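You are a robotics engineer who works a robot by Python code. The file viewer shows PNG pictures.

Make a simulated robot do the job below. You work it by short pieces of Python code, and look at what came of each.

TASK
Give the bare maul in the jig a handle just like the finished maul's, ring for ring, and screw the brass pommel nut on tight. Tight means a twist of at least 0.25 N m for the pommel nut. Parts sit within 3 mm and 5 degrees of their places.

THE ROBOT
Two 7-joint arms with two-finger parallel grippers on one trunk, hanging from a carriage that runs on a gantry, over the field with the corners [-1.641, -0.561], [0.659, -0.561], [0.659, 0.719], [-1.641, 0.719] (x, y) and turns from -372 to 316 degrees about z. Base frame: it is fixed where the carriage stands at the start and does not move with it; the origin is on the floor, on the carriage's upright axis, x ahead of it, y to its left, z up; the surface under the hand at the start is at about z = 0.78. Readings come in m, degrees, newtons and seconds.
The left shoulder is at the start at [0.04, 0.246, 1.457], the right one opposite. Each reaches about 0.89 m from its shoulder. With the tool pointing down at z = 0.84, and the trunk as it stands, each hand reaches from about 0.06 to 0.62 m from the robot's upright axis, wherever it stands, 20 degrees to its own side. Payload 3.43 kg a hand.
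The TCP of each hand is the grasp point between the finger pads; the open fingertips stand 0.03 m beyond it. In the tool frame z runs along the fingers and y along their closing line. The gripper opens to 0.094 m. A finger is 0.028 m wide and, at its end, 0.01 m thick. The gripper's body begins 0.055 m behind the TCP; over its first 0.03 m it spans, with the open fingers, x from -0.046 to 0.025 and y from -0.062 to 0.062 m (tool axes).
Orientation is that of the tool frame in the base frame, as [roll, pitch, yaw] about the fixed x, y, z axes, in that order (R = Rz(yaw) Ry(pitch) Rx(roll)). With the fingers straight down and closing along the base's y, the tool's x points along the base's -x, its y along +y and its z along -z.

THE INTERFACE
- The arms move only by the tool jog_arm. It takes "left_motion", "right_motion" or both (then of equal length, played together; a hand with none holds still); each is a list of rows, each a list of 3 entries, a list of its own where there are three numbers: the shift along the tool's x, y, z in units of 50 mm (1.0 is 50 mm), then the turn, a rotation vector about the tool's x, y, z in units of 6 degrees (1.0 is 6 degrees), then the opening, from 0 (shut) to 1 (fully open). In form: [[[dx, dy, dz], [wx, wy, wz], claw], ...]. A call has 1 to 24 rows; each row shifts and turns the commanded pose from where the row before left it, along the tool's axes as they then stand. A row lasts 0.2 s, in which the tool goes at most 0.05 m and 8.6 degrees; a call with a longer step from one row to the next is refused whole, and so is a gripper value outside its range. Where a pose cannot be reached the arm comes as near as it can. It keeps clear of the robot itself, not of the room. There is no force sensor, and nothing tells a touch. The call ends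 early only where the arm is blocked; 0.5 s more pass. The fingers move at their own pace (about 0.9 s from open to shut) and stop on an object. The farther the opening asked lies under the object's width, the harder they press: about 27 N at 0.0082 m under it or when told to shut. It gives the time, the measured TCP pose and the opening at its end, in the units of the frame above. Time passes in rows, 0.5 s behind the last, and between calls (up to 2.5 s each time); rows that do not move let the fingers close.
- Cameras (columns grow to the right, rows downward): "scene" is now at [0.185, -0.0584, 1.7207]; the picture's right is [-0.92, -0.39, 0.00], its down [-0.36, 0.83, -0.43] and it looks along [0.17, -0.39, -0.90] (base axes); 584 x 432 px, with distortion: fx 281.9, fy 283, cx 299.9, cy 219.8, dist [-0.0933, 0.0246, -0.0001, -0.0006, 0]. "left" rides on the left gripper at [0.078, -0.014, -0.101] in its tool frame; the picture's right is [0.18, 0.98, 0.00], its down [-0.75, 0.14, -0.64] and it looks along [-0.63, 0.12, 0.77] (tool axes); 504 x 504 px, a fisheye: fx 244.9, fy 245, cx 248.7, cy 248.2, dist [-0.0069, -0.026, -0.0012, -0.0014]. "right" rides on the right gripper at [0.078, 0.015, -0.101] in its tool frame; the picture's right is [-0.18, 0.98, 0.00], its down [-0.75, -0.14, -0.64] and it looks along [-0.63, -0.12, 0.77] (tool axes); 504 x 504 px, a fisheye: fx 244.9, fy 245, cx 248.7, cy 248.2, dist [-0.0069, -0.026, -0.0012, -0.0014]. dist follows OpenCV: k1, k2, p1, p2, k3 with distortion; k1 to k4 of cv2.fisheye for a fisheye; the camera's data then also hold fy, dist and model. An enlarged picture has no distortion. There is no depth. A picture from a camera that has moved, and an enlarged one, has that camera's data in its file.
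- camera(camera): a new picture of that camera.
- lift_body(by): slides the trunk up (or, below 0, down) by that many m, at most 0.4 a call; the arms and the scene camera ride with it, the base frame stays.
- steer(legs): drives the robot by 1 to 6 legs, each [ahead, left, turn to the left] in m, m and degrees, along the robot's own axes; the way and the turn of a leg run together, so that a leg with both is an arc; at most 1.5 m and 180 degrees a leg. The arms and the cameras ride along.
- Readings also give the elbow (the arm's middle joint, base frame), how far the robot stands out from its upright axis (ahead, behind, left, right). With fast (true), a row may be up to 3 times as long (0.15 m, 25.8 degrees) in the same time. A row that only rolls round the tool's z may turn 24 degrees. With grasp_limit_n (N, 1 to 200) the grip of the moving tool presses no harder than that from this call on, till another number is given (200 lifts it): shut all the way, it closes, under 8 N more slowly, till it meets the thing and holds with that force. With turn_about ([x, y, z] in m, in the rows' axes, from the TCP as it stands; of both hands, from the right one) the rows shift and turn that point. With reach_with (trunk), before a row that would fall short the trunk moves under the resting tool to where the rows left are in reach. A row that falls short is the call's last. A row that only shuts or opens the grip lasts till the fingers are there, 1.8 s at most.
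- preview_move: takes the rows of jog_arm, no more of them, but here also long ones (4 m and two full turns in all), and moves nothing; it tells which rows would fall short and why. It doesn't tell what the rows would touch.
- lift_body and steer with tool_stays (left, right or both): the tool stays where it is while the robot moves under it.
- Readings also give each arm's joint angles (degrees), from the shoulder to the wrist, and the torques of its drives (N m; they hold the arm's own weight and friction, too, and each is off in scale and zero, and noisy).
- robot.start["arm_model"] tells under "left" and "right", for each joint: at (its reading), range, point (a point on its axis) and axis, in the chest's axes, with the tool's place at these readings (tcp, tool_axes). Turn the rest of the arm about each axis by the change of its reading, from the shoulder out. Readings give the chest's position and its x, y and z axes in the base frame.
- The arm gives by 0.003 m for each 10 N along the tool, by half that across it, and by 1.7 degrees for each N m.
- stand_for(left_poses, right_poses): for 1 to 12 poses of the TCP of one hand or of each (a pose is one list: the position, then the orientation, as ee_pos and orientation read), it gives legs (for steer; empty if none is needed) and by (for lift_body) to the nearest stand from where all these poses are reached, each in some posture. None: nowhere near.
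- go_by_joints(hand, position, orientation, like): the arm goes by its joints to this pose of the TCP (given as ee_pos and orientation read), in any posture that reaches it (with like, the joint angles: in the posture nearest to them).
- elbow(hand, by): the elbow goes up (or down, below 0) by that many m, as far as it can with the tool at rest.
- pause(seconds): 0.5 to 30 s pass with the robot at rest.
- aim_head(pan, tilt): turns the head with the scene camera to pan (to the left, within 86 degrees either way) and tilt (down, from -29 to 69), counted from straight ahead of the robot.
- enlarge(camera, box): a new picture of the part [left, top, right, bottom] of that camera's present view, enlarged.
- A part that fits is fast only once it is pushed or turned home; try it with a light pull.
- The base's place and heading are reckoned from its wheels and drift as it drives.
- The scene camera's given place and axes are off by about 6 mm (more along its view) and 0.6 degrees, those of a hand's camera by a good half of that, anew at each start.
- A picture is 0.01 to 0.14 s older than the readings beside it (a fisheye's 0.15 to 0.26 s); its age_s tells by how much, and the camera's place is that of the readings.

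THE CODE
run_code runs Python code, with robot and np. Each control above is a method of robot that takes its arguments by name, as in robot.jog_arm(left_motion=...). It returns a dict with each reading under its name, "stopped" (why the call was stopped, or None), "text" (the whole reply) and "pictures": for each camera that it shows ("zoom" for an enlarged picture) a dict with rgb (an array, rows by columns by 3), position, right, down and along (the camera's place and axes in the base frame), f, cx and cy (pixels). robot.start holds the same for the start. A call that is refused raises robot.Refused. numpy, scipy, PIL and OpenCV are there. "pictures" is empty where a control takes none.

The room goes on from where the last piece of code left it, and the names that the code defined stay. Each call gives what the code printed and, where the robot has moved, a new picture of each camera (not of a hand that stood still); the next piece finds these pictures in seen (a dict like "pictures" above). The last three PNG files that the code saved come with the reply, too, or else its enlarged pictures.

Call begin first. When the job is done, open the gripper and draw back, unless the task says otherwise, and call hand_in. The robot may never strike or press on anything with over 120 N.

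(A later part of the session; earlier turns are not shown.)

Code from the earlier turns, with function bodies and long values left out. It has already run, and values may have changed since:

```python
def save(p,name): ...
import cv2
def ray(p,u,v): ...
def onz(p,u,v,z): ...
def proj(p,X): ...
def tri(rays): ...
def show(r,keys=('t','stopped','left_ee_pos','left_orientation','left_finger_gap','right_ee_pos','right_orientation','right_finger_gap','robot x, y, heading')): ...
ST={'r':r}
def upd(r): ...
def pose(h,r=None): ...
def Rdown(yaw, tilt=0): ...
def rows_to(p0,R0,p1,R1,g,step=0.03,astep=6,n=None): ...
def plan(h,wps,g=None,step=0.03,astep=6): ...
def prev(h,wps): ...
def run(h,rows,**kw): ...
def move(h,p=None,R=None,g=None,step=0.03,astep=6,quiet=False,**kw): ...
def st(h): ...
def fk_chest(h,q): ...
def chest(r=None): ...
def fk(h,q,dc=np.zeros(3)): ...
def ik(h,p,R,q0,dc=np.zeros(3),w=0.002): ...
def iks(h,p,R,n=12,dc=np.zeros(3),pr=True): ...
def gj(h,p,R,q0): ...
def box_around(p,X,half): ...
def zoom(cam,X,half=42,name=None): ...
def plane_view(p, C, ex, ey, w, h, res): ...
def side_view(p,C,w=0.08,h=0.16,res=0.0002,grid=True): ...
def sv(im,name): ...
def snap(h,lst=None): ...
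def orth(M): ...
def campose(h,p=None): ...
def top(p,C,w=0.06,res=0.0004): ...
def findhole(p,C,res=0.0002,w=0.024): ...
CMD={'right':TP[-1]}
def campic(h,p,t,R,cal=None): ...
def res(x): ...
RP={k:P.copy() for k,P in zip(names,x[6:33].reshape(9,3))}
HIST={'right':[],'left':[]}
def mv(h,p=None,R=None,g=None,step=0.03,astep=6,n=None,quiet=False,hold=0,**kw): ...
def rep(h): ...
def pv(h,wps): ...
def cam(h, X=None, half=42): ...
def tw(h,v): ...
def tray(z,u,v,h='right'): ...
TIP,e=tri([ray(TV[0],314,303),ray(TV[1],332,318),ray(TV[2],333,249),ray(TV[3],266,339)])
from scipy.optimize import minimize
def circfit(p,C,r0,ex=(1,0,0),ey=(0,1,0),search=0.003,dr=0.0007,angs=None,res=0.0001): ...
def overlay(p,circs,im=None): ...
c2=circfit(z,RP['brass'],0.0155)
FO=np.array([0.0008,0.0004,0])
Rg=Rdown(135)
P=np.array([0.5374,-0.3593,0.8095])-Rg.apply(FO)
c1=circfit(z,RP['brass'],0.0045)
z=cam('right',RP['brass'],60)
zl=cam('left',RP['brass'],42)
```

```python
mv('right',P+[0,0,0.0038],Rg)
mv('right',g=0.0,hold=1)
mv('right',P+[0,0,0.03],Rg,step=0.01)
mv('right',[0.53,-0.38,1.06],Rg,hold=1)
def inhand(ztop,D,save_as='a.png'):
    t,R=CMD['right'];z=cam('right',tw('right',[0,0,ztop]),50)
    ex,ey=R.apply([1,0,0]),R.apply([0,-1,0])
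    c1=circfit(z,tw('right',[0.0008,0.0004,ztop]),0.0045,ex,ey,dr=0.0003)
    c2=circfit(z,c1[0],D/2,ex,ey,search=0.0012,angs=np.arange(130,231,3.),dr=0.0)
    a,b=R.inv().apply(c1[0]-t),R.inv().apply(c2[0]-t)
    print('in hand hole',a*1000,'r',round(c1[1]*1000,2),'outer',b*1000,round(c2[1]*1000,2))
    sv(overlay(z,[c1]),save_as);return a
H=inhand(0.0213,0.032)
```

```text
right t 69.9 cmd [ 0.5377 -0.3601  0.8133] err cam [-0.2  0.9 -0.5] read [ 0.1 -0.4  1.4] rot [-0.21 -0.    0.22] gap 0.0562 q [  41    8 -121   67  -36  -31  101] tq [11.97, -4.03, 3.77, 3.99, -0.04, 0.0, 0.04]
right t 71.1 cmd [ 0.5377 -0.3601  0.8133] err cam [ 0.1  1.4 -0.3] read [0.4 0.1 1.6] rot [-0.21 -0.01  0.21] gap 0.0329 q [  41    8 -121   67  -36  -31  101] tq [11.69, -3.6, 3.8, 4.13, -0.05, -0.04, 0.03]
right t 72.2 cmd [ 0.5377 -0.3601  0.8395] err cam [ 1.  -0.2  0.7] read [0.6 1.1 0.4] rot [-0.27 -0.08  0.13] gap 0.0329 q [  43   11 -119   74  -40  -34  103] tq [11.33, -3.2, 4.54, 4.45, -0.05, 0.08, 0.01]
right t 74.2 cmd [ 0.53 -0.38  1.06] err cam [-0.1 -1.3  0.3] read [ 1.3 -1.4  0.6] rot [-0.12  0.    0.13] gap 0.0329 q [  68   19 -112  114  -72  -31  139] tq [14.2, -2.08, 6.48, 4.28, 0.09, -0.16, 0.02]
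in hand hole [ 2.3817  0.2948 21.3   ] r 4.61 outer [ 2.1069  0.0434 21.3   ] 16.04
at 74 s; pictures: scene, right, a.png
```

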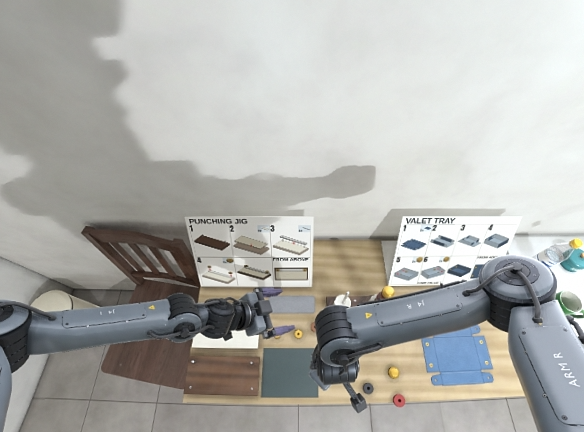

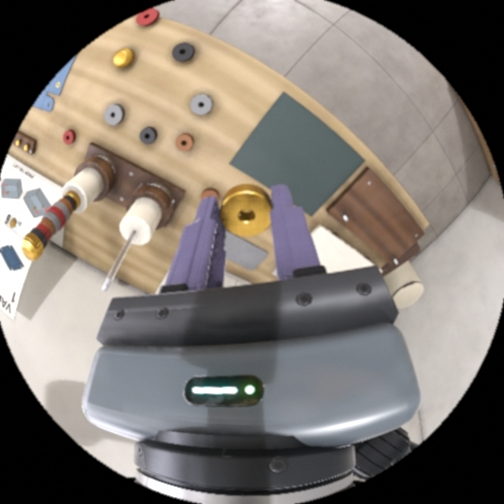

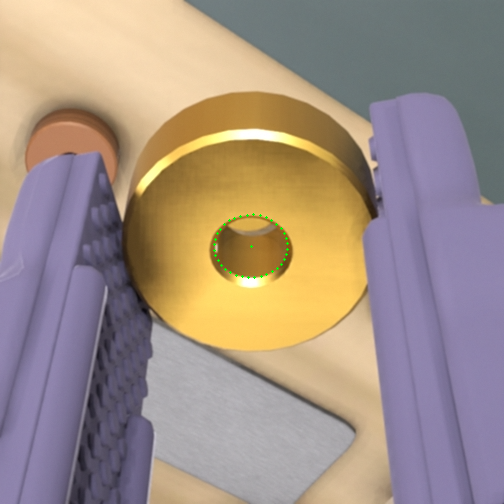

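```python
CMD['left']=campose('left')
pv('left',[([0.60,-0.555,0.99],Rdown(10,56))])
mv('left',[0.60,-0.555,0.99],Rdown(10,56),hold=1)
Rp=Rdown(135)
P=TIP*[1,1,0]+[0,0,1.003+0.033+0.012]-Rp.apply([0.0015,0.0003,0])
mv('right',P+[0,0,0.012],Rp);mv('right',P,Rp,hold=2)
zl=cam('left',TIP+[0,0,0.008],42);zr=cam('right',tw('right',[0,0,0.03]),50)
sv(side_view(zl,TIP+[0,0,0.008],0.07,0.07,0.0001),'a.png');save(zr,'b.png');print(zl['position'])
```

```text
every row is in reach
left t 75.5 cmd [ 0.6   -0.555  0.99 ] err cam [1.  0.7 1.3] read [2.8 0.6 0.6] rot [ 0.1   0.04 -0.33] gap 0.094 q [  54   29 -114   78    2   13   52] tq [23.49, 2.46, 7.11, 3.98, 1.73, 0.2, 0.15]
right t 77.6 cmd [ 0.4573 -0.5834  1.06  ] err cam [0.3 0.9 0.6] read [2.6 2.3 1.5] rot [-0.13 -0.05  0.22] gap 0.0329 q [  76   25 -110   86  -64  -12  106] tq [20.45, 0.33, 7.69, 1.83, 0.07, -0.05, 0.1]
right t 78.3 cmd [ 0.4573 -0.5834  1.048 ] err cam [0.3 0.4 0.8] read [1.6 0.3 1.3] rot [-0.23 -0.08  0.2 ] gap 0.0329 q [  74   24 -110   85  -62  -12  104] tq [20.62, 0.45, 7.36, 1.88, 0.07, -0.09, 0.09]
[ 0.723  -0.5191  0.9818]
at 78 s; pictures: scene, right, left, a.png, b.png
```

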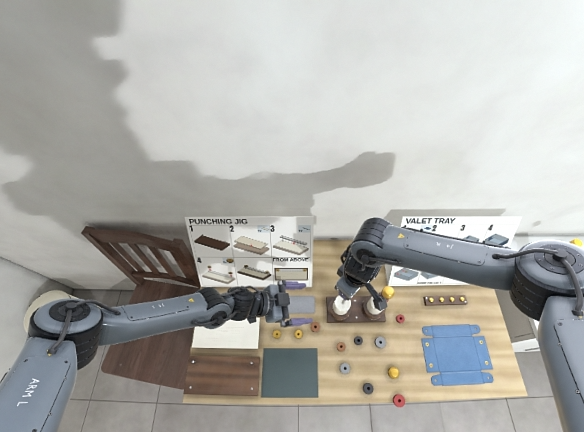

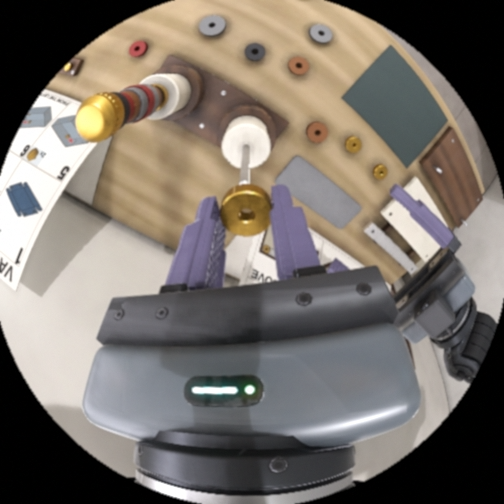

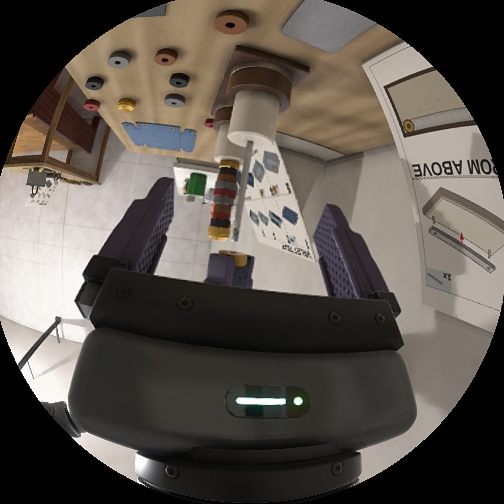

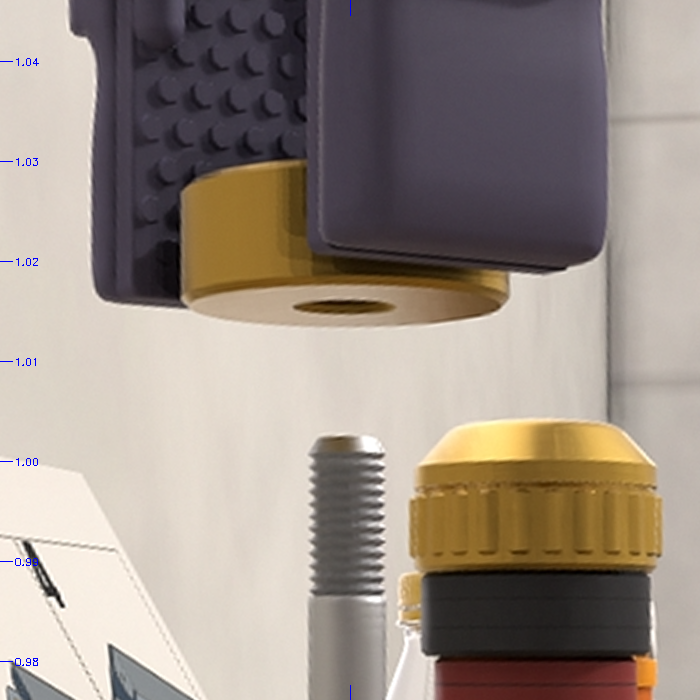

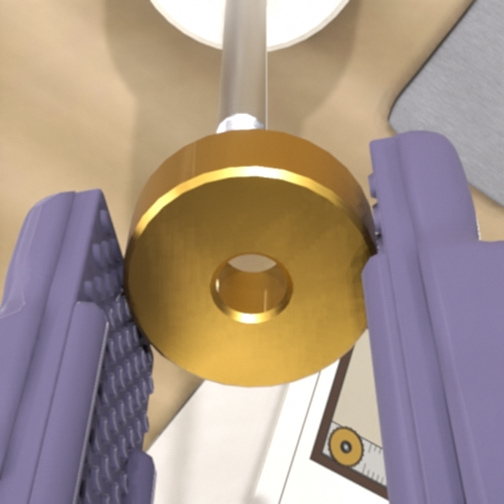

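```python
def azoff(p,X,ref):
    # sideways offset (to the picture's right, m) of ray through X from the vertical line at ref; and that direction
    d=np.array(ref)-p['position'];d[2]=0;L=np.linalg.norm(d);d/=L;ex=np.cross(d,[0,0,1])
    v=np.array(X)-p['position'];return L*(v@ex)/(v@d),ex
def rod_centre(p,C,zs,half=0.008,r=0.004):
    # centre of a vertical rod from its two outline edges
    h=zs[1]-zs[0];im=side_view(p,[C[0],C[1],np.mean(zs)],2*half,h,0.0001,grid=False).astype(float)
    g=np.log1p(np.linalg.norm(np.diff(cv2.GaussianBlur(im,(0,0),1.5),axis=1),axis=2)).mean(0)
    n=len(g);best=max((g[i]+g[i+w],i,w) for w in range(int(2*r/1e-4)-4,int(2*r/1e-4)+5) for i in range(n-w))
    return (best[1]+best[2]/2+1)*1e-4-half,best[2]*1e-4
def check(D,ztop=0.0213,name='a.png',zr_rng=(0.955,0.98)):
    t,R=CMD['right'];zl=cam('left',TIP+[0,0,0.003],42);zr=cam('right',tw('right',[0,0,0.045]),55)
    ex,ey=R.apply([1,0,0]),R.apply([0,-1,0])
    c1=circfit(zr,tw('right',[0.001,0.0004,ztop]),0.0045,ex,ey,dr=0.0003)
    oR,eR=azoff(zr,c1[0],TIP);tR=rod_centre(zr,TIP,zr_rng)
    tL=rod_centre(zl,TIP,(0.989,1.0))
    print('right: ring',round(oR*1000,2),'rod',np.round(np.array(tR)*1000,2),'dir',eR,'hole in tool',R.inv().apply(c1[0]-t)*1000)
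    # left: outline of the ring's lower rim
    zb=t[2]-ztop-0.012
    im=side_view(zl,TIP+[0,0,0.003],0.06,0.05,0.0001)
    _,eL=azoff(zl,TIP,TIP)
    print('left: rod',np.round(np.array(tL)*1000,2),'dir',eL)
    u=int(300+tL[0]*1e4);cv2.line(im,(u,0),(u,500),(0,255,0),1)
    for s_ in(-1,1):
        uu=int(round(300+(tL[0]+s_*D/2)*1e4));cv2.line(im,(uu,0),(uu,250),(255,0,0),1)
    im2=overlay(zr,[c1]);X=TIP+eR*tR[0];uv=proj(zr,[[X[0],X[1],0.93],[X[0],X[1],t[2]-ztop]]).round().astype(int)
    cv2.line(im2,tuple(map(int,uv[0])),tuple(map(int,uv[1])),(255,0,0),1)
    sv(np.hstack([im,im2[:500]]),name)
    return dict(eR=eR,dR=oR-tR[0],eL=eL,tL=tL[0],zl=zl,zr=zr)
ck=check(0.033);print(ck['dR'])
```

```text
right: ring 0.15 rod [1.7 7.8] dir [-0.8361 -0.5485  0.    ] hole in tool [ 2.0602  0.2596 21.3   ]
left: rod [-0.1  7.6] dir [-0.2301  0.9732  0.    ]
-0.0015454729975593645
at 78 s; pictures: a.png
```

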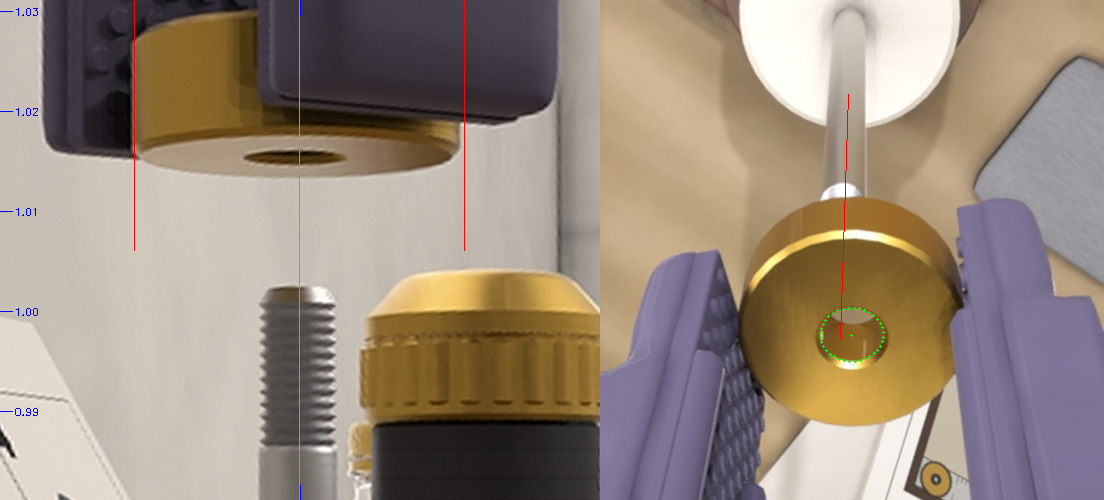

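```python
def corr(ck,dL):
    d=-np.linalg.solve(np.array([ck['eR'][:2],ck['eL'][:2]]),[ck['dR'],dL]);return np.r_[d,0]
d=corr(ck,-0.00035);print(d)
mv('right',CMD['right'][0]+d-[0,0,0.010],step=0.005,hold=2)
ck=check(0.033);print(ck['dR'])
```

```text
[-0.0018 -0.0001  0.    ]
right t 79.4 cmd [ 0.4555 -0.5835  1.038 ] err cam [ 1.3 -0.8  1.3] read [2.1 2.1 1.1] rot [-0.26 -0.01  0.17] gap 0.0329 q [  73   24 -110   83  -61  -12  103] tq [21.1, -0.81, 7.41, 1.98, 0.04, -0.05, 0.1]
right: ring 1.7 rod [0.65 8.3 ] dir [-0.8255 -0.5644  0.    ] hole in tool [ 2.0539  0.2593 21.3   ]
left: rod [0.  7.6] dir [-0.2301  0.9732  0.    ]
0.0010511538917728073
at 79 s; pictures: scene, right, a.png
```

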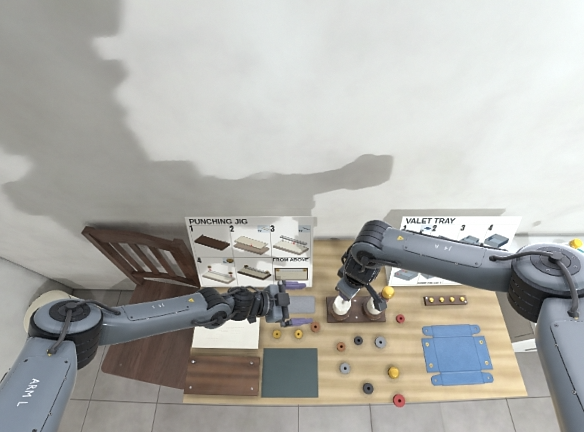

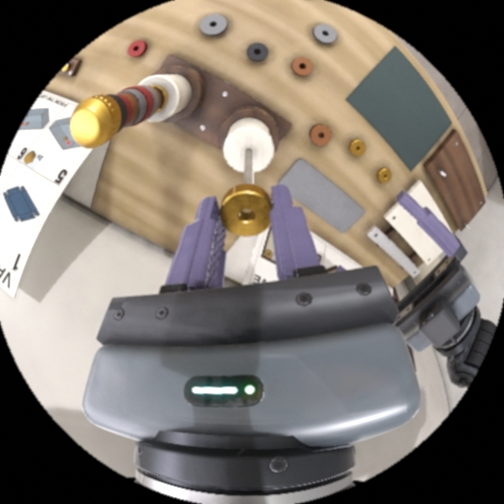

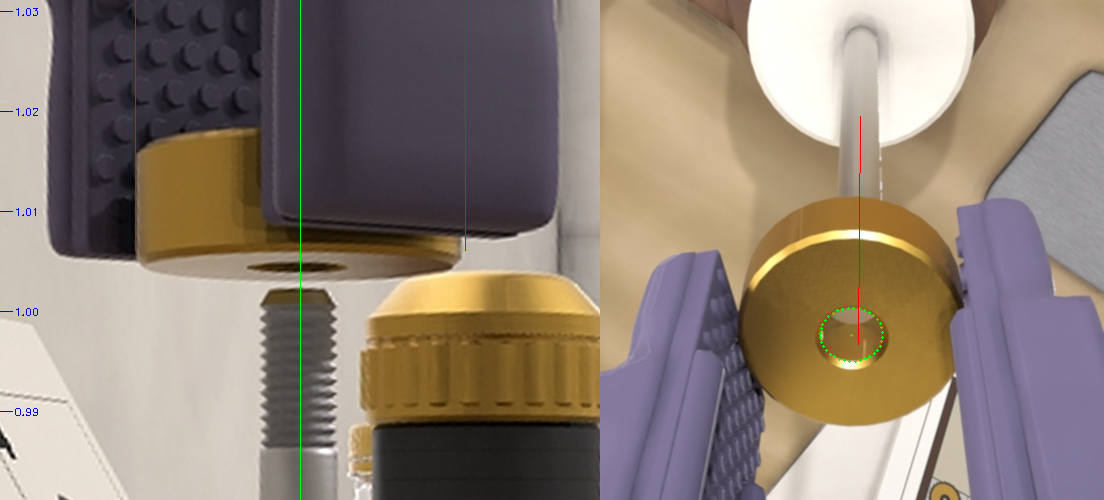

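```python
mv('right',CMD['right'][0]+[0.0007,0.0003,-0.001],hold=1)
mv('right',CMD['right'][0]-[0,0,0.008],step=0.002,hold=1)
def look(name='a.png',zc=None,half=50):
    t=CMD['right'][0];C=np.r_[TIP[:2],t[2]-0.03 if zc is None else zc]
    zl=cam('left',C,half);zr=cam('right',tw('right',[0,0,0.025]),50)
    sv(np.hstack([side_view(zl,C,0.0756,0.0756,0.00015),zr['rgb']]),name)
look()
```

```text
right t 80.1 cmd [ 0.4562 -0.5832  1.037 ] err cam [0.4 0.4 0.5] read [0.9 0.8 2.5] rot [-0.09  0.01  0.2 ] gap 0.0329 q [  73   24 -110   83  -61  -12  103] tq [21.16, -0.01, 7.27, 1.24, 0.09, 0.02, 0.06]
right t 81.6 cmd [ 0.4562 -0.5832  1.029 ] err cam [-0.3  0.4  1.1] read [1.5 0.9 0.4] rot [-0.1   0.04  0.2 ] gap 0.0329 q [  72   23 -110   82  -60  -12  102] tq [20.12, -0.37, 7.15, 1.34, 0.19, -0.13, 0.06]
at 82 s; pictures: scene, right, a.png
```

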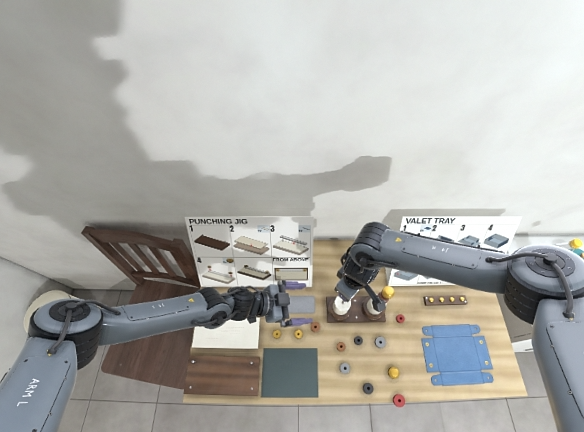

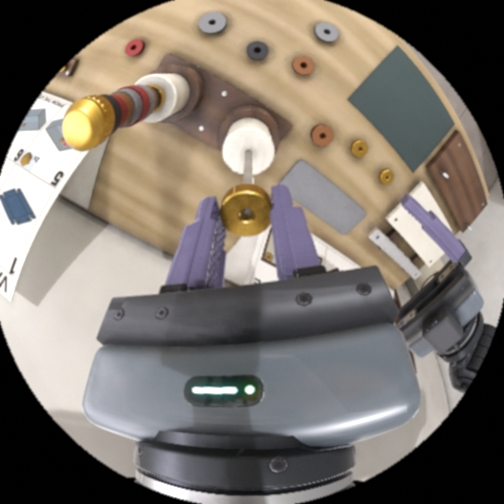

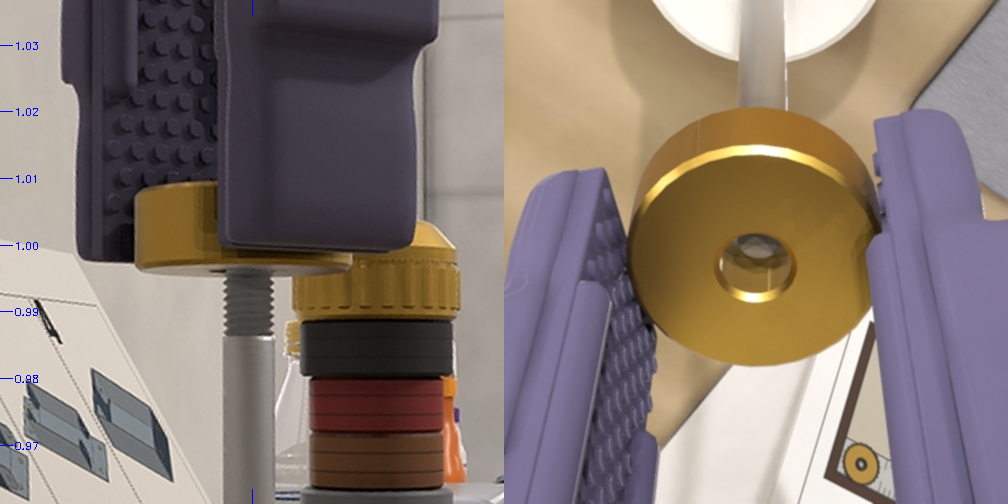

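```python
def zerr(h='right'):
    p,R,a,A,b,B=HIST[h][-1];return ((a-p)[2]+(b-p)[2])/2
def slide(zend,dz=0.015):
    while CMD['right'][0][2]>zend+1e-6:
        p=CMD['right'][0].copy();p[2]=max(zend,p[2]-dz);r=mv('right',p,step=0.004)
        if r['stopped'] or zerr()>0.003: print('BINDING',zerr());return False
    return True
slide(0.956);look()
```

```text
right t 82.7 cmd [ 0.4562 -0.5832  1.014 ] err cam [-0.3 -0.5  1.2] read [1.8 1.3 2. ] rot [-0.13 -0.01  0.21] gap 0.0329 q [  71   22 -111   80  -59  -12  101] tq [20.5, 0.23, 7.19, 1.7, 0.2, -0.2, 0.07]
right t 83.8 cmd [ 0.4562 -0.5832  0.999 ] err cam [ 0.9  0.1 -0.4] read [0.8 1.4 1.4] rot [-0.08 -0.01  0.19] gap 0.0329 q [  69   22 -111   77  -58  -13  100] tq [20.4, -0.53, 7.12, 1.81, 0.14, -0.11, 0.12]
right t 84.9 cmd [ 0.4562 -0.5832  0.984 ] err cam [ 1.1  0.2 -0.6] read [2.3 2.2 1.4] rot [-0.13  0.02  0.19] gap 0.0329 q [  68   20 -112   74  -56  -13   98] tq [20.49, -0.25, 6.48, 2.1, 0.09, -0.03, 0.1]
right t 86.2 cmd [ 0.4562 -0.5832  0.969 ] err cam [-0.4  0.5 -0.1] read [0.8 0.6 1.3] rot [-0.13  0.03  0.16] gap 0.0329 q [  67   19 -114   72  -54  -12   98] tq [20.24, 0.12, 6.37, 1.59, 0.12, -0.08, 0.08]
right t 87.2 cmd [ 0.4562 -0.5832  0.956 ] err cam [-0.5  0.4 -0.8] read [0.2 1.3 0.3] rot [-0.09 -0.02  0.17] gap 0.0329 q [  66   18 -114   69  -52  -11   96] tq [19.92, -0.47, 5.85, 1.43, 0.1, -0.18, 0.04]
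at 87 s; pictures: scene, right, a.png
```

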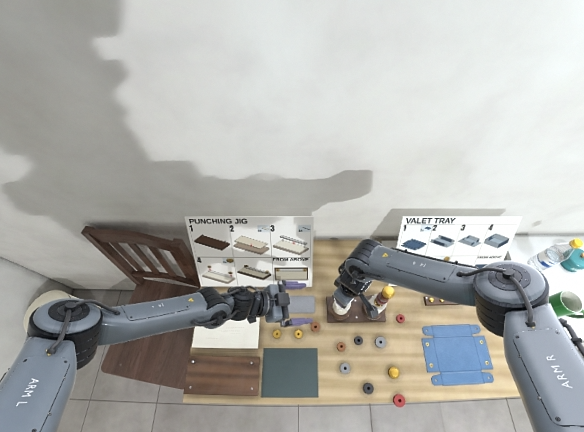

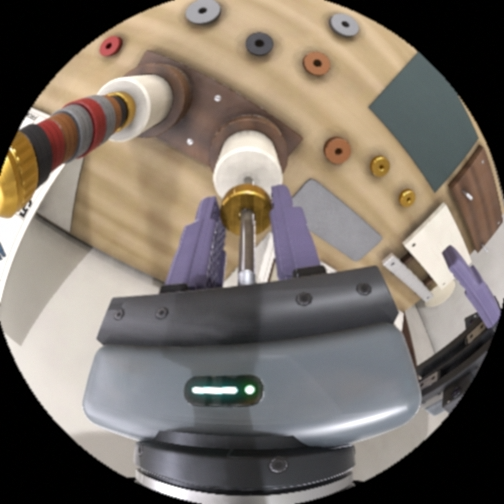

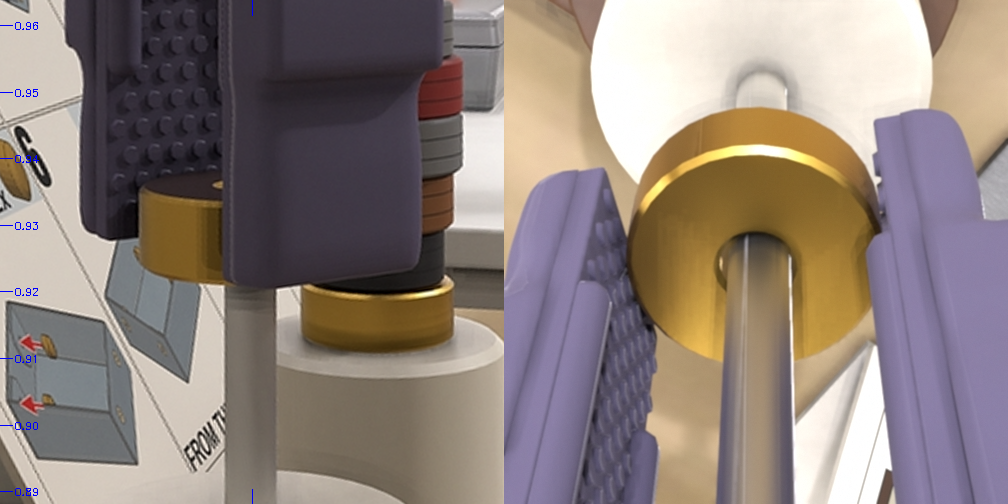

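```python
mv('right',CMD['right'][0]-[0,0,0.003],step=0.003)
mv('right',g=0.55,hold=2)
mv('right',np.r_[CMD['right'][0][:2],1.06],step=0.02)
def stack(name='a.png'):
    C=np.r_[TIP[:2],0.945];zl=cam('left',C,72);sv(side_view(zl,C,0.09,0.15,0.0002),name)
stack()
```

```text
right t 88.1 cmd [ 0.4562 -0.5832  0.953 ] err cam [ 0.4  1.1 -1.2] read [1.7 0.4 0.6] rot [-0.06  0.01  0.25] gap 0.0329 q [  65   18 -114   68  -52  -11   96] tq [19.55, -1.03, 6.45, 0.99, 0.1, -0.05, 0.17]
right t 89.2 cmd [ 0.4562 -0.5832  0.953 ] err cam [ 0.4  1.  -1.2] read [1.7 0.4 0.6] rot [-0.06  0.01  0.25] gap 0.0521 q [  65   18 -114   68  -52  -11   96] tq [19.88, -0.28, 6.31, 1.43, -0.01, 0.01, 0.04]
right t 90.9 cmd [ 0.4562 -0.5832  1.06  ] err cam [ 2.2  0.6 -1.6] read [ 1.9  0.7 -1.3] rot [-0.2  -0.1   0.15] gap 0.0521 q [  75   25 -109   86  -64  -12  105] tq [19.78, -0.18, 7.26, 1.52, -0.06, 0.06, -0.01]
at 91 s; pictures: scene, right, a.png
```

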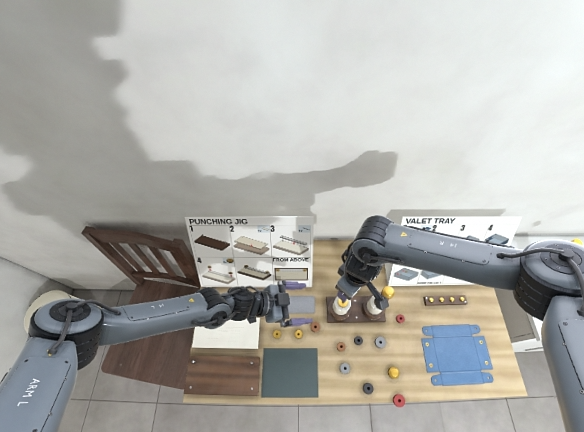

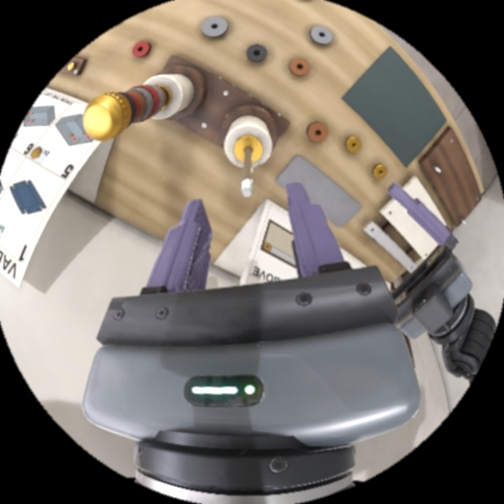

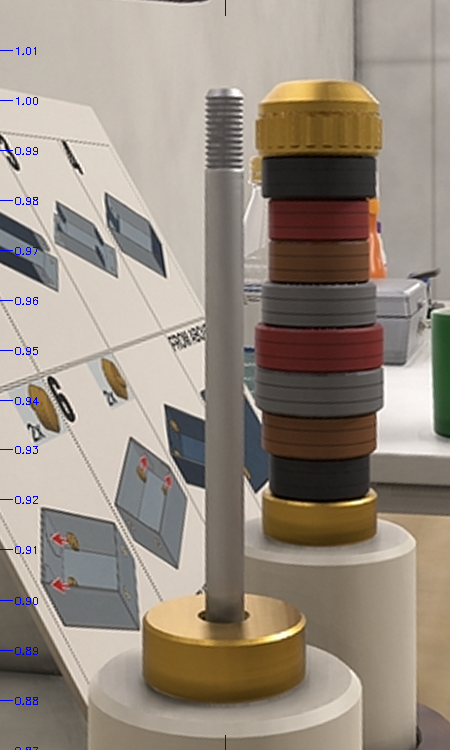

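```python
FIN=np.array([0.336,-0.582,1.014])
def segd(a,b,c,d):
    s=np.linspace(0,1,25)[:,None];A=a+(b-a)*s;B=c+(d-c)*s
    return np.linalg.norm(A[:,None]-B[None],axis=2).min()
def clear(p,R,h='right'):
    q,e=ik(h,np.array(p),R,np.array(ST['r'][h+'_joint angles']),w=0.00001);_,_,pts=fk(h,q)
    out={}
    for nm,X in(('fin',FIN),('bare',TIP)):
        a,b=np.r_[X[:2],0.8],X
        out[nm]=[round(segd(pts[i],pts[j],a,b),3) for i,j in((3,4),(4,5),(5,6))]+[round(segd(pts[6],np.array(p)+R.apply([0.09,0.015,-0.1]),a,b),3)]
    print('q',q.round(0),round(e,4),out)
ZT=0.791
def hover(k,yaw,D,zsafe=1.07):
    R=Rdown(yaw);C=np.r_[RP[k][:2],ZT];g=(D+0.020)/0.094
    mv('right',np.r_[CMD['right'][0][:2],zsafe],quiet=True)
    mv('right',np.r_[C[:2],zsafe],R,g=g,quiet=True)
    clear(np.r_[C[:2],0.813],R)
def lower(k,D):
    R=CMD['right'][1];C=np.r_[RP[k][:2],ZT]
    mv('right',np.r_[C[:2],0.835]-R.apply(FO),step=0.02,hold=1)
    z=cam('right',C,50);c1=circfit(z,C,0.0045,search=0.005,dr=0.0003)
    a0=np.degrees(np.arctan2(*R.apply([-1,0,0])[1::-1]))
    c2=circfit(z,c1[0],D/2,search=0.001,dr=0.0004,angs=a0+np.arange(-100,101,4.))
    print(k,'hole',c1,'outer',c2,'D',round(c2[1]*2000,1));sv(overlay(z,[c1,c2]),'a.png');RP[k]=c1[0]
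    return c1[0]
hover('black_s',120,0.028)
lower('black_s',0.0285)
```

```text
q [ 38.  24. -96.  58. -39. -24.  85.] 0.0 {'fin': [np.float64(0.117), np.float64(0.113), np.float64(0.124), np.float64(0.124)], 'bare': [np.float64(0.149), np.float64(0.124), np.float64(0.124), np.float64(0.124)]}
right t 96.5 cmd [ 0.3959 -0.4747  0.835 ] err cam [-0.5 -1.1 -0.3] read [ 1.9 -0.3  0.9] rot [-0.15  0.    0.19] gap 0.0482 q [  50   24 -118   66  -36  -18  103] tq [15.79, 1.52, 3.93, 2.74, 0.1, -0.08, 0.14]
black_s hole (array([ 0.3946, -0.4733,  0.791 ]), np.float64(0.004378799491301951)) outer (array([ 0.3946, -0.4733,  0.791 ]), np.float64(0.014266698555044631)) D 28.5
at 96 s; pictures: scene, right, a.png
```

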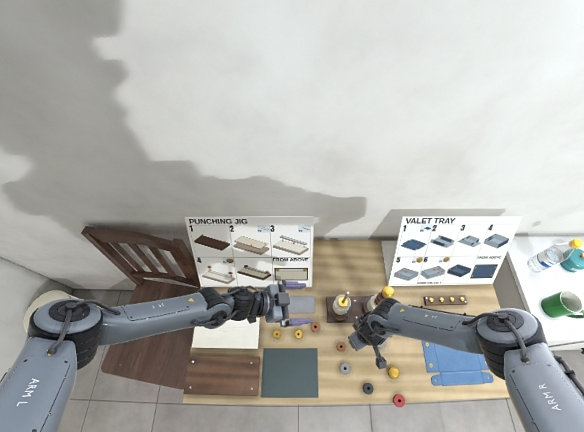

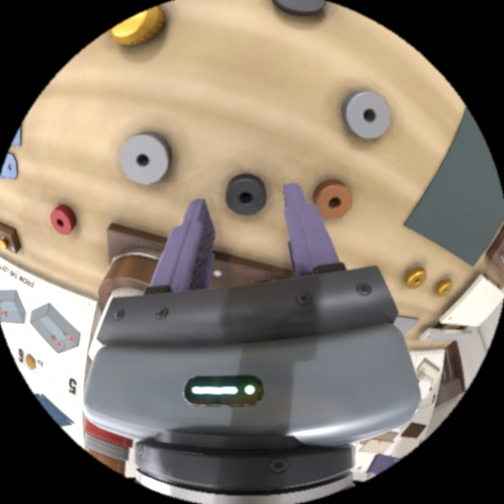

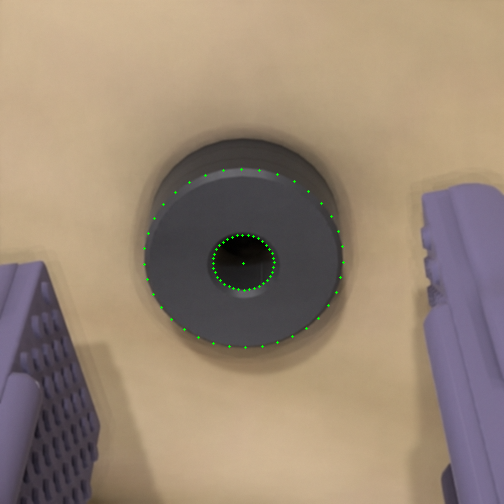

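```python
def grasp(k):
    R=CMD['right'][1];P=np.r_[RP[k][:2],0.813]-R.apply(FO)
    mv('right',P+[0,0,0.008],step=0.008,quiet=True);mv('right',P,step=0.004,hold=1)
    mv('right',g=0.0,hold=1)
    mv('right',P+[0,0,0.02],step=0.01,quiet=True)
    mv('right',np.r_[P[:2],1.06],step=0.03)
GOOD=np.array([0.4562,-0.5832,0])+Rp.apply([0.00205,0.00026,0])  # where the measured hole should go
def approach(D):
    t,R=CMD['right'];z=cam('right',tw('right',[0,0,0.0213]),50)
    c1=circfit(z,tw('right',[0.0015,0.0004,0.0213]),0.0045,R.apply([1,0,0]),R.apply([0,-1,0]),search=0.004,dr=0.0003)
    a=R.inv().apply(c1[0]-t);print('in hand',a*1000,c1[1])
    P=GOOD-Rp.apply([a[0],a[1],0]);P[2]=1.06
    mv('right',P,Rp,quiet=True);P=P.copy();P[2]=1.041
    mv('right',P,step=0.007,hold=2)
    ck=check(D);print('dR mm',ck['dR']*1000);return ck
grasp('black_s');ck=approach(0.0285)
```

```text
right t 98.2 cmd [ 0.3947 -0.4742  0.813 ] err cam [ 0.7 -1.  -1.3] read [ 1.4 -0.5 -1.2] rot [-0.11  0.05  0.15] gap 0.0482 q [  47   21 -118   59  -34  -15  100] tq [15.06, 0.75, 3.99, 1.78, 0.03, -0.09, 0.05]
right t 99.4 cmd [ 0.3947 -0.4742  0.813 ] err cam [ 0.6 -0.5 -1.1] read [ 1.3 -0.1 -1. ] rot [-0.12  0.04  0.15] gap 0.0287 q [  47   21 -118   59  -34  -15  100] tq [15.09, 1.21, 3.65, 1.86, 0.02, -0.02, 0.13]
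right t 102.6 cmd [ 0.3947 -0.4742  1.06  ] err cam [ 0.7 -1.8 -1.3] read [ 0.3 -0.9 -0.7] rot [-0.17  0.02  0.08] gap 0.0287 q [  72   42 -111  110  -63  -23  124] tq [15.74, 0.49, 6.57, 3.06, 0.14, -0.02, -0.03]
in hand [ 2.1157  0.4578 21.3   ] 0.004403415783660059
right t 105.1 cmd [ 0.4561 -0.5834  1.041 ] err cam [ 0.4 -1.2 -1.1] read [ 1.7 -0.8  0.2] rot [ 0.   -0.01 -0.06] gap 0.0287 q [  73   24 -110   83  -62  -12  104] tq [19.89, -0.66, 6.94, 1.67, 0.13, -0.08, 0.12]
right: ring 0.84 rod [0.6 7.6] dir [-0.8293 -0.5588  0.    ] hole in tool [ 2.0119  0.5535 21.3   ]
left: rod [0.  7.6] dir [-0.2301  0.9732  0.    ]
dR mm 0.2448323446859271
at 105 s; pictures: scene, right, a.png
```

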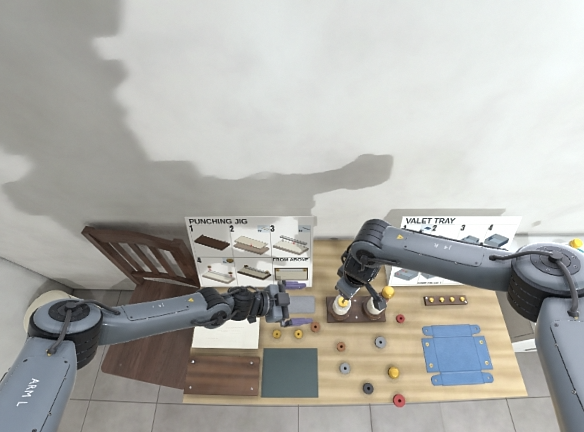

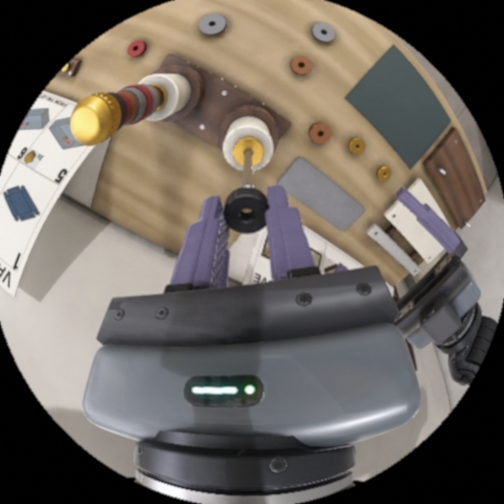

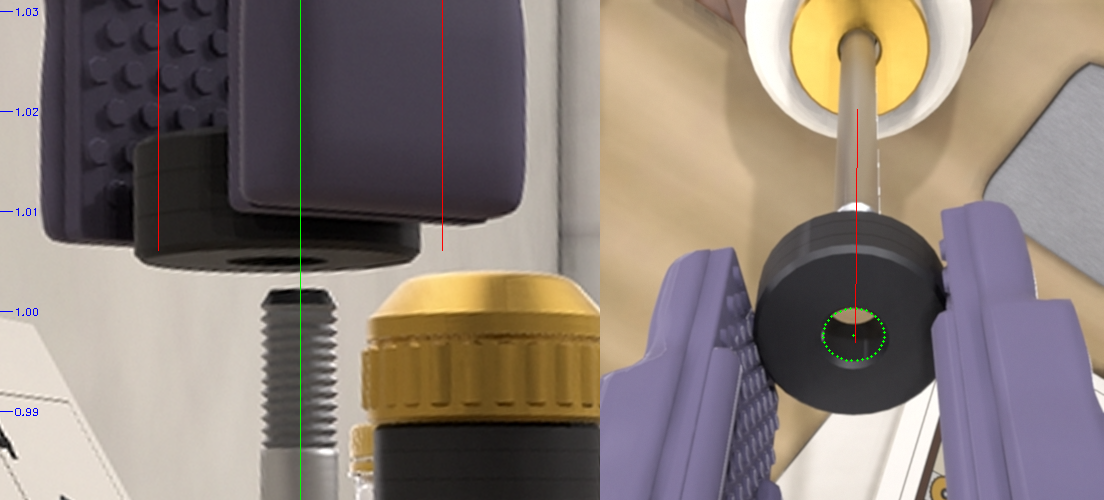

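```python
def fix(dL,D,dz=-0.001,gain=0.85):
    global ck
    d=corr(ck,dL)*gain;print('shift',d*1000)
    mv('right',CMD['right'][0]+d+[0,0,dz],hold=2);ck=check(D);print('dR mm',ck['dR']*1000)
fix(-0.00215,0.0285)
```

```text
shift [-0.8749  1.671   0.    ]
right t 105.8 cmd [ 0.4552 -0.5817  1.04  ] err cam [-0.  -0.4 -1.9] read [ 2.6 -1.3 -0.3] rot [ 0.03 -0.02 -0.11] gap 0.0287 q [  73   24 -110   84  -62  -12  104] tq [19.84, -0.55, 7.24, 1.34, -0.08, 0.06, 0.09]
right: ring 0.62 rod [0.95 7.9 ] dir [-0.8307 -0.5567  0.    ] hole in tool [ 2.033   0.5902 21.3   ]
left: rod [-0.2  7.6] dir [-0.2301  0.9732  0.    ]
dR mm -0.32655376242742984
at 106 s; pictures: scene, a.png
```

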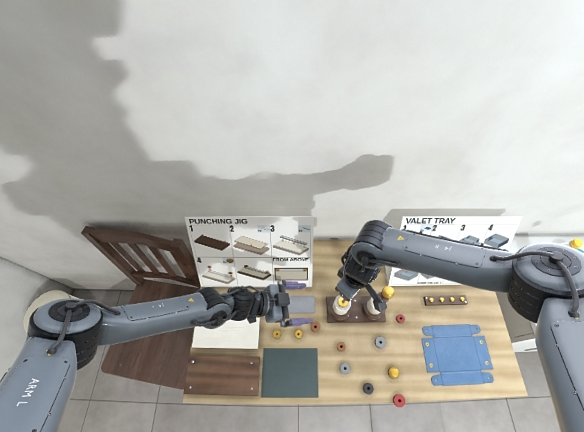

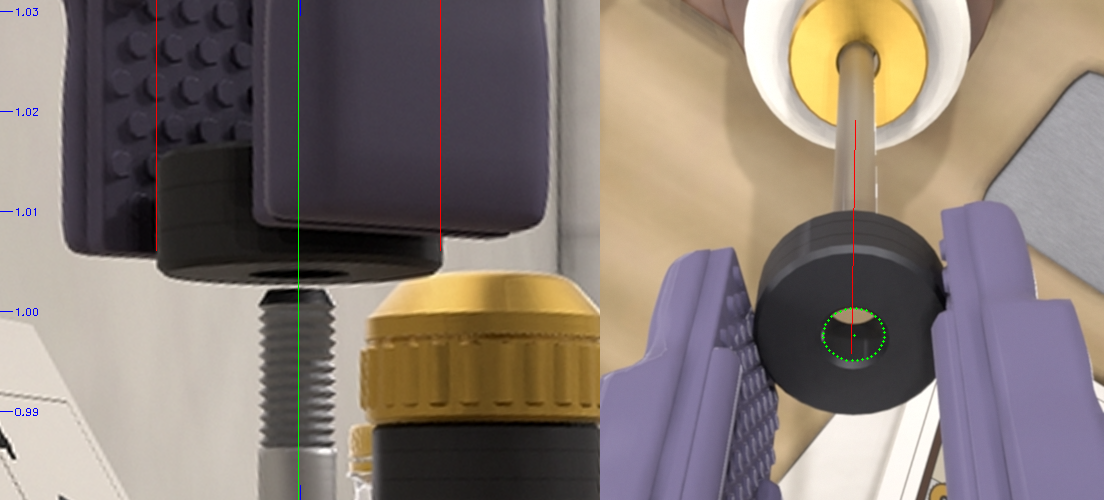

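```python
NST=[1]
def put():
    n=NST[0];zseat=0.883+0.012*n+0.0335   # TCP height at which the ring would be seated
    zend=max(0.955,zseat+0.002)
    z0=CMD['right'][0][2]
    mv('right',np.r_[CMD['right'][0][:2],1.029],step=0.002,hold=1)
    if zerr()>0.003: print('NOT ENTERED');look();return
    if not slide(zend,0.025): look();return
    look('b.png')
    mv('right',g=(ST['r']['right_finger_gap']+0.02)/0.094,hold=2,quiet=True)
    mv('right',np.r_[CMD['right'][0][:2],1.07],step=0.02,quiet=True)
    NST[0]+=1;stack()
put()
```

```text
right t 107.3 cmd [ 0.4552 -0.5817  1.029 ] err cam [-0.1 -0.1 -0.5] read [ 1.7  1.5 -0.2] rot [ 0.08 -0.04 -0.12] gap 0.0287 q [  72   24 -110   82  -61  -12  103] tq [19.61, -0.94, 6.68, 1.58, 0.08, -0.08, 0.1]
right t 109.0 cmd [ 0.4552 -0.5817  1.004 ] err cam [ 0.1 -2.1 -1.2] read [ 0.8 -0.3  0.2] rot [ 0.06 -0.06 -0.1 ] gap 0.0287 q [  70   22 -111   78  -58  -13  100] tq [20.09, -0.37, 6.37, 1.95, -0.08, -0.04, 0.17]
right t 111.0 cmd [ 0.4552 -0.5817  0.979 ] err cam [ 1.1 -0.7 -1.8] read [ 1.6  0.8 -1.4] rot [ 0.01 -0.08 -0.09] gap 0.0287 q [  68   20 -113   73  -55  -12   99] tq [19.72, -0.19, 5.92, 1.24, -0.05, -0.01, 0.07]
right t 112.6 cmd [ 0.4552 -0.5817  0.955 ] err cam [ 0.1 -1.7 -0.1] read [1.1 0.2 0. ] rot [ 0.03 -0.05 -0.08] gap 0.0287 q [  65   18 -114   69  -53  -11   96] tq [19.87, -0.53, 5.75, 1.61, 0.01, -0.11, 0.09]
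at 116 s; pictures: scene, right, b.png, a.png
```

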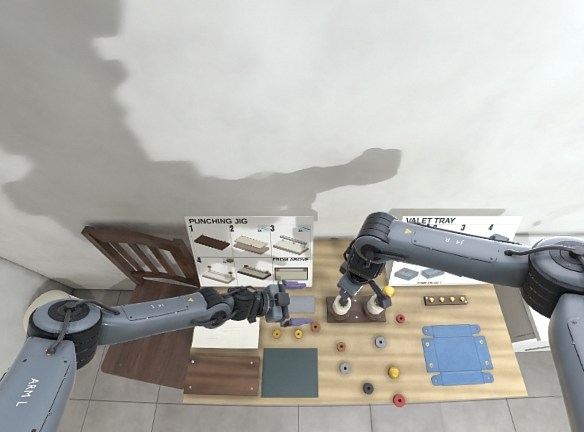

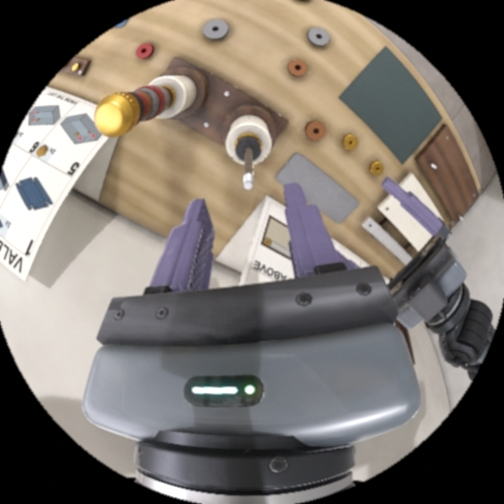

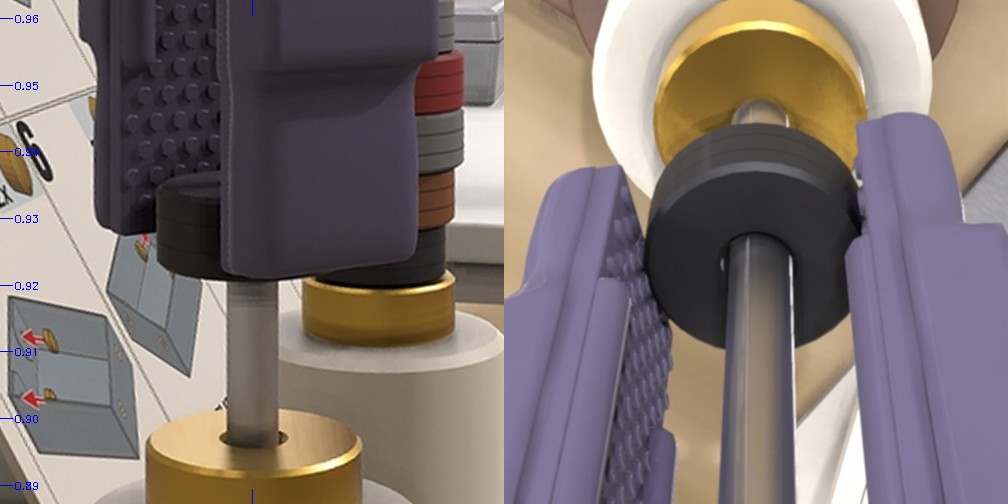

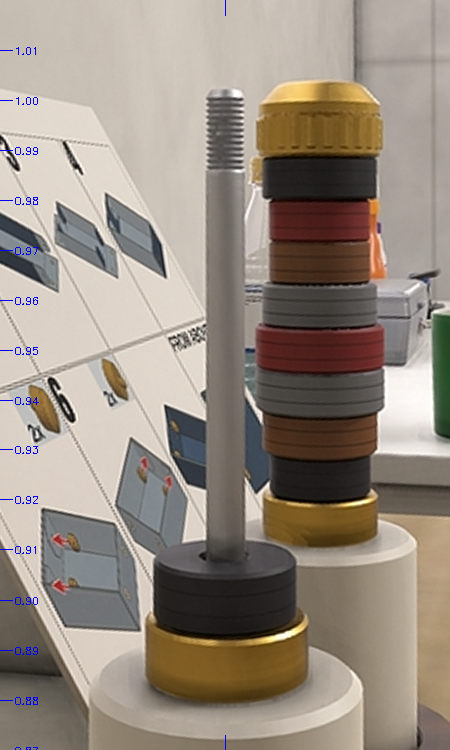

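```python
LOBS=CMD['left']
mv('left',[0.74,-0.52,1.03])
hover('brown_b',172,0.0325)
p=cam('right')
im=plane_view(p,[0.54,-0.53,0.785],[1,0,0],[0,1,0],0.24,0.24,0.0004)
R=CMD['right'][1]
for sgn in(-1,1):
    c=[np.r_[RP['brown_b'][:2],0]+R.apply([a,sgn*b,0]) for a,b in((-0.014,0.026),(0.014,0.026),(0.014,0.037),(-0.014,0.037))]
    cv2.polylines(im,[np.array([[(q[0]-0.42)/0.0004,(-0.41-q[1])/0.0004] for q in c]).astype(np.int32)],True,(255,0,0),1)
sv(im,'a.png')
```

```text
left t 117.0 cmd [ 0.74 -0.52  1.03] err cam [-0.5 -0.2  2.4] read [ 1.3 -1.   0.9] rot [ 0.05 -0.03 -0.19] gap 0.094 q [  60   51 -119   93    3   19   46] tq [19.13, 4.57, 7.18, 3.41, 1.55, 0.4, 0.17]
q [ 33.  -3. -73.  26. -38. -33.  10.] 0.0 {'fin': [np.float64(0.183), np.float64(0.183), np.float64(0.216), np.float64(0.15)], 'bare': [np.float64(0.099), np.float64(0.094), np.float64(0.106), np.float64(0.085)]}
at 119 s; pictures: scene, right, left, a.png
```

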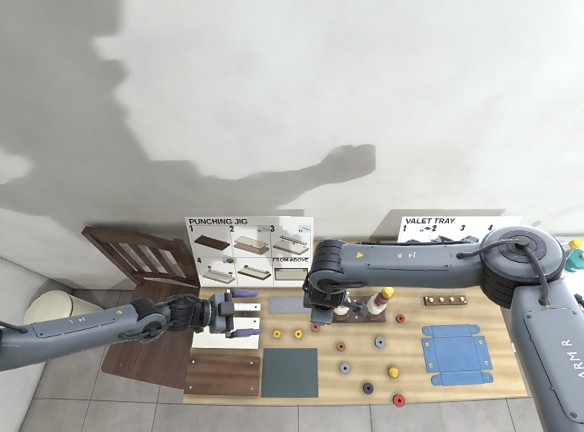

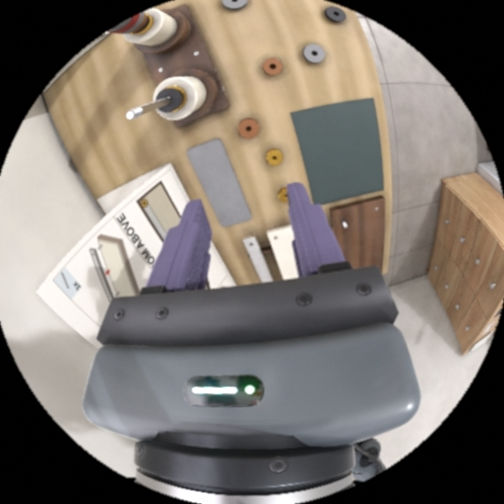

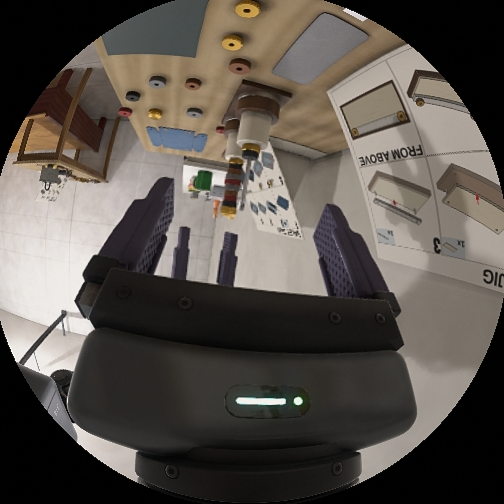

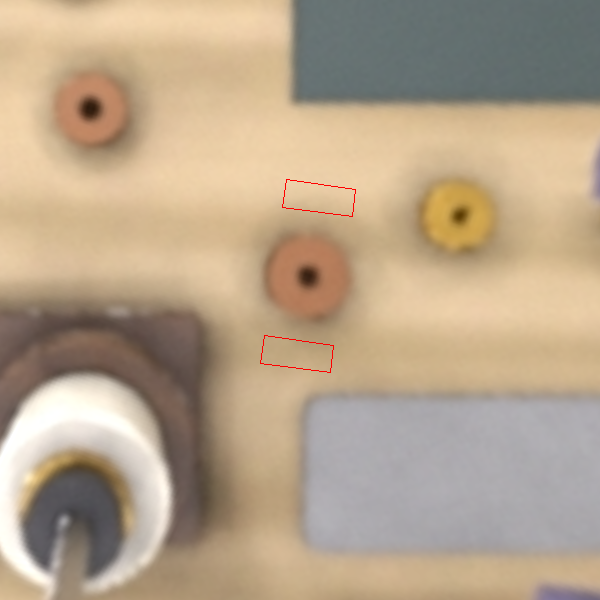

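```python
C=RP['brown_b'];pv('right',[([C[0],C[1],0.813],CMD['right'][1])])
mv('right',[C[0],C[1],0.90],step=0.02)
z=robot.enlarge(camera='scene',box=[280,250,400,350])['pictures']['zoom'];save(z,'b.png')
save(cam('left',[0.5,-0.54,0.98],110),'a.png')
```

```text
every row is in reach
right t 121.5 cmd [ 0.5433 -0.5206  0.9   ] err cam [ 0.1  0.2 -0.4] read [ 2.5  0.6 -0.1] rot [-0.02 -0.06  0.2 ] gap 0.0526 q [  60    4 -122   62  -47  -12   70] tq [17.9, -2.49, 5.11, 1.53, 0.21, -0.1, 0.19]
at 121 s; pictures: scene, right, b.png, a.png
```

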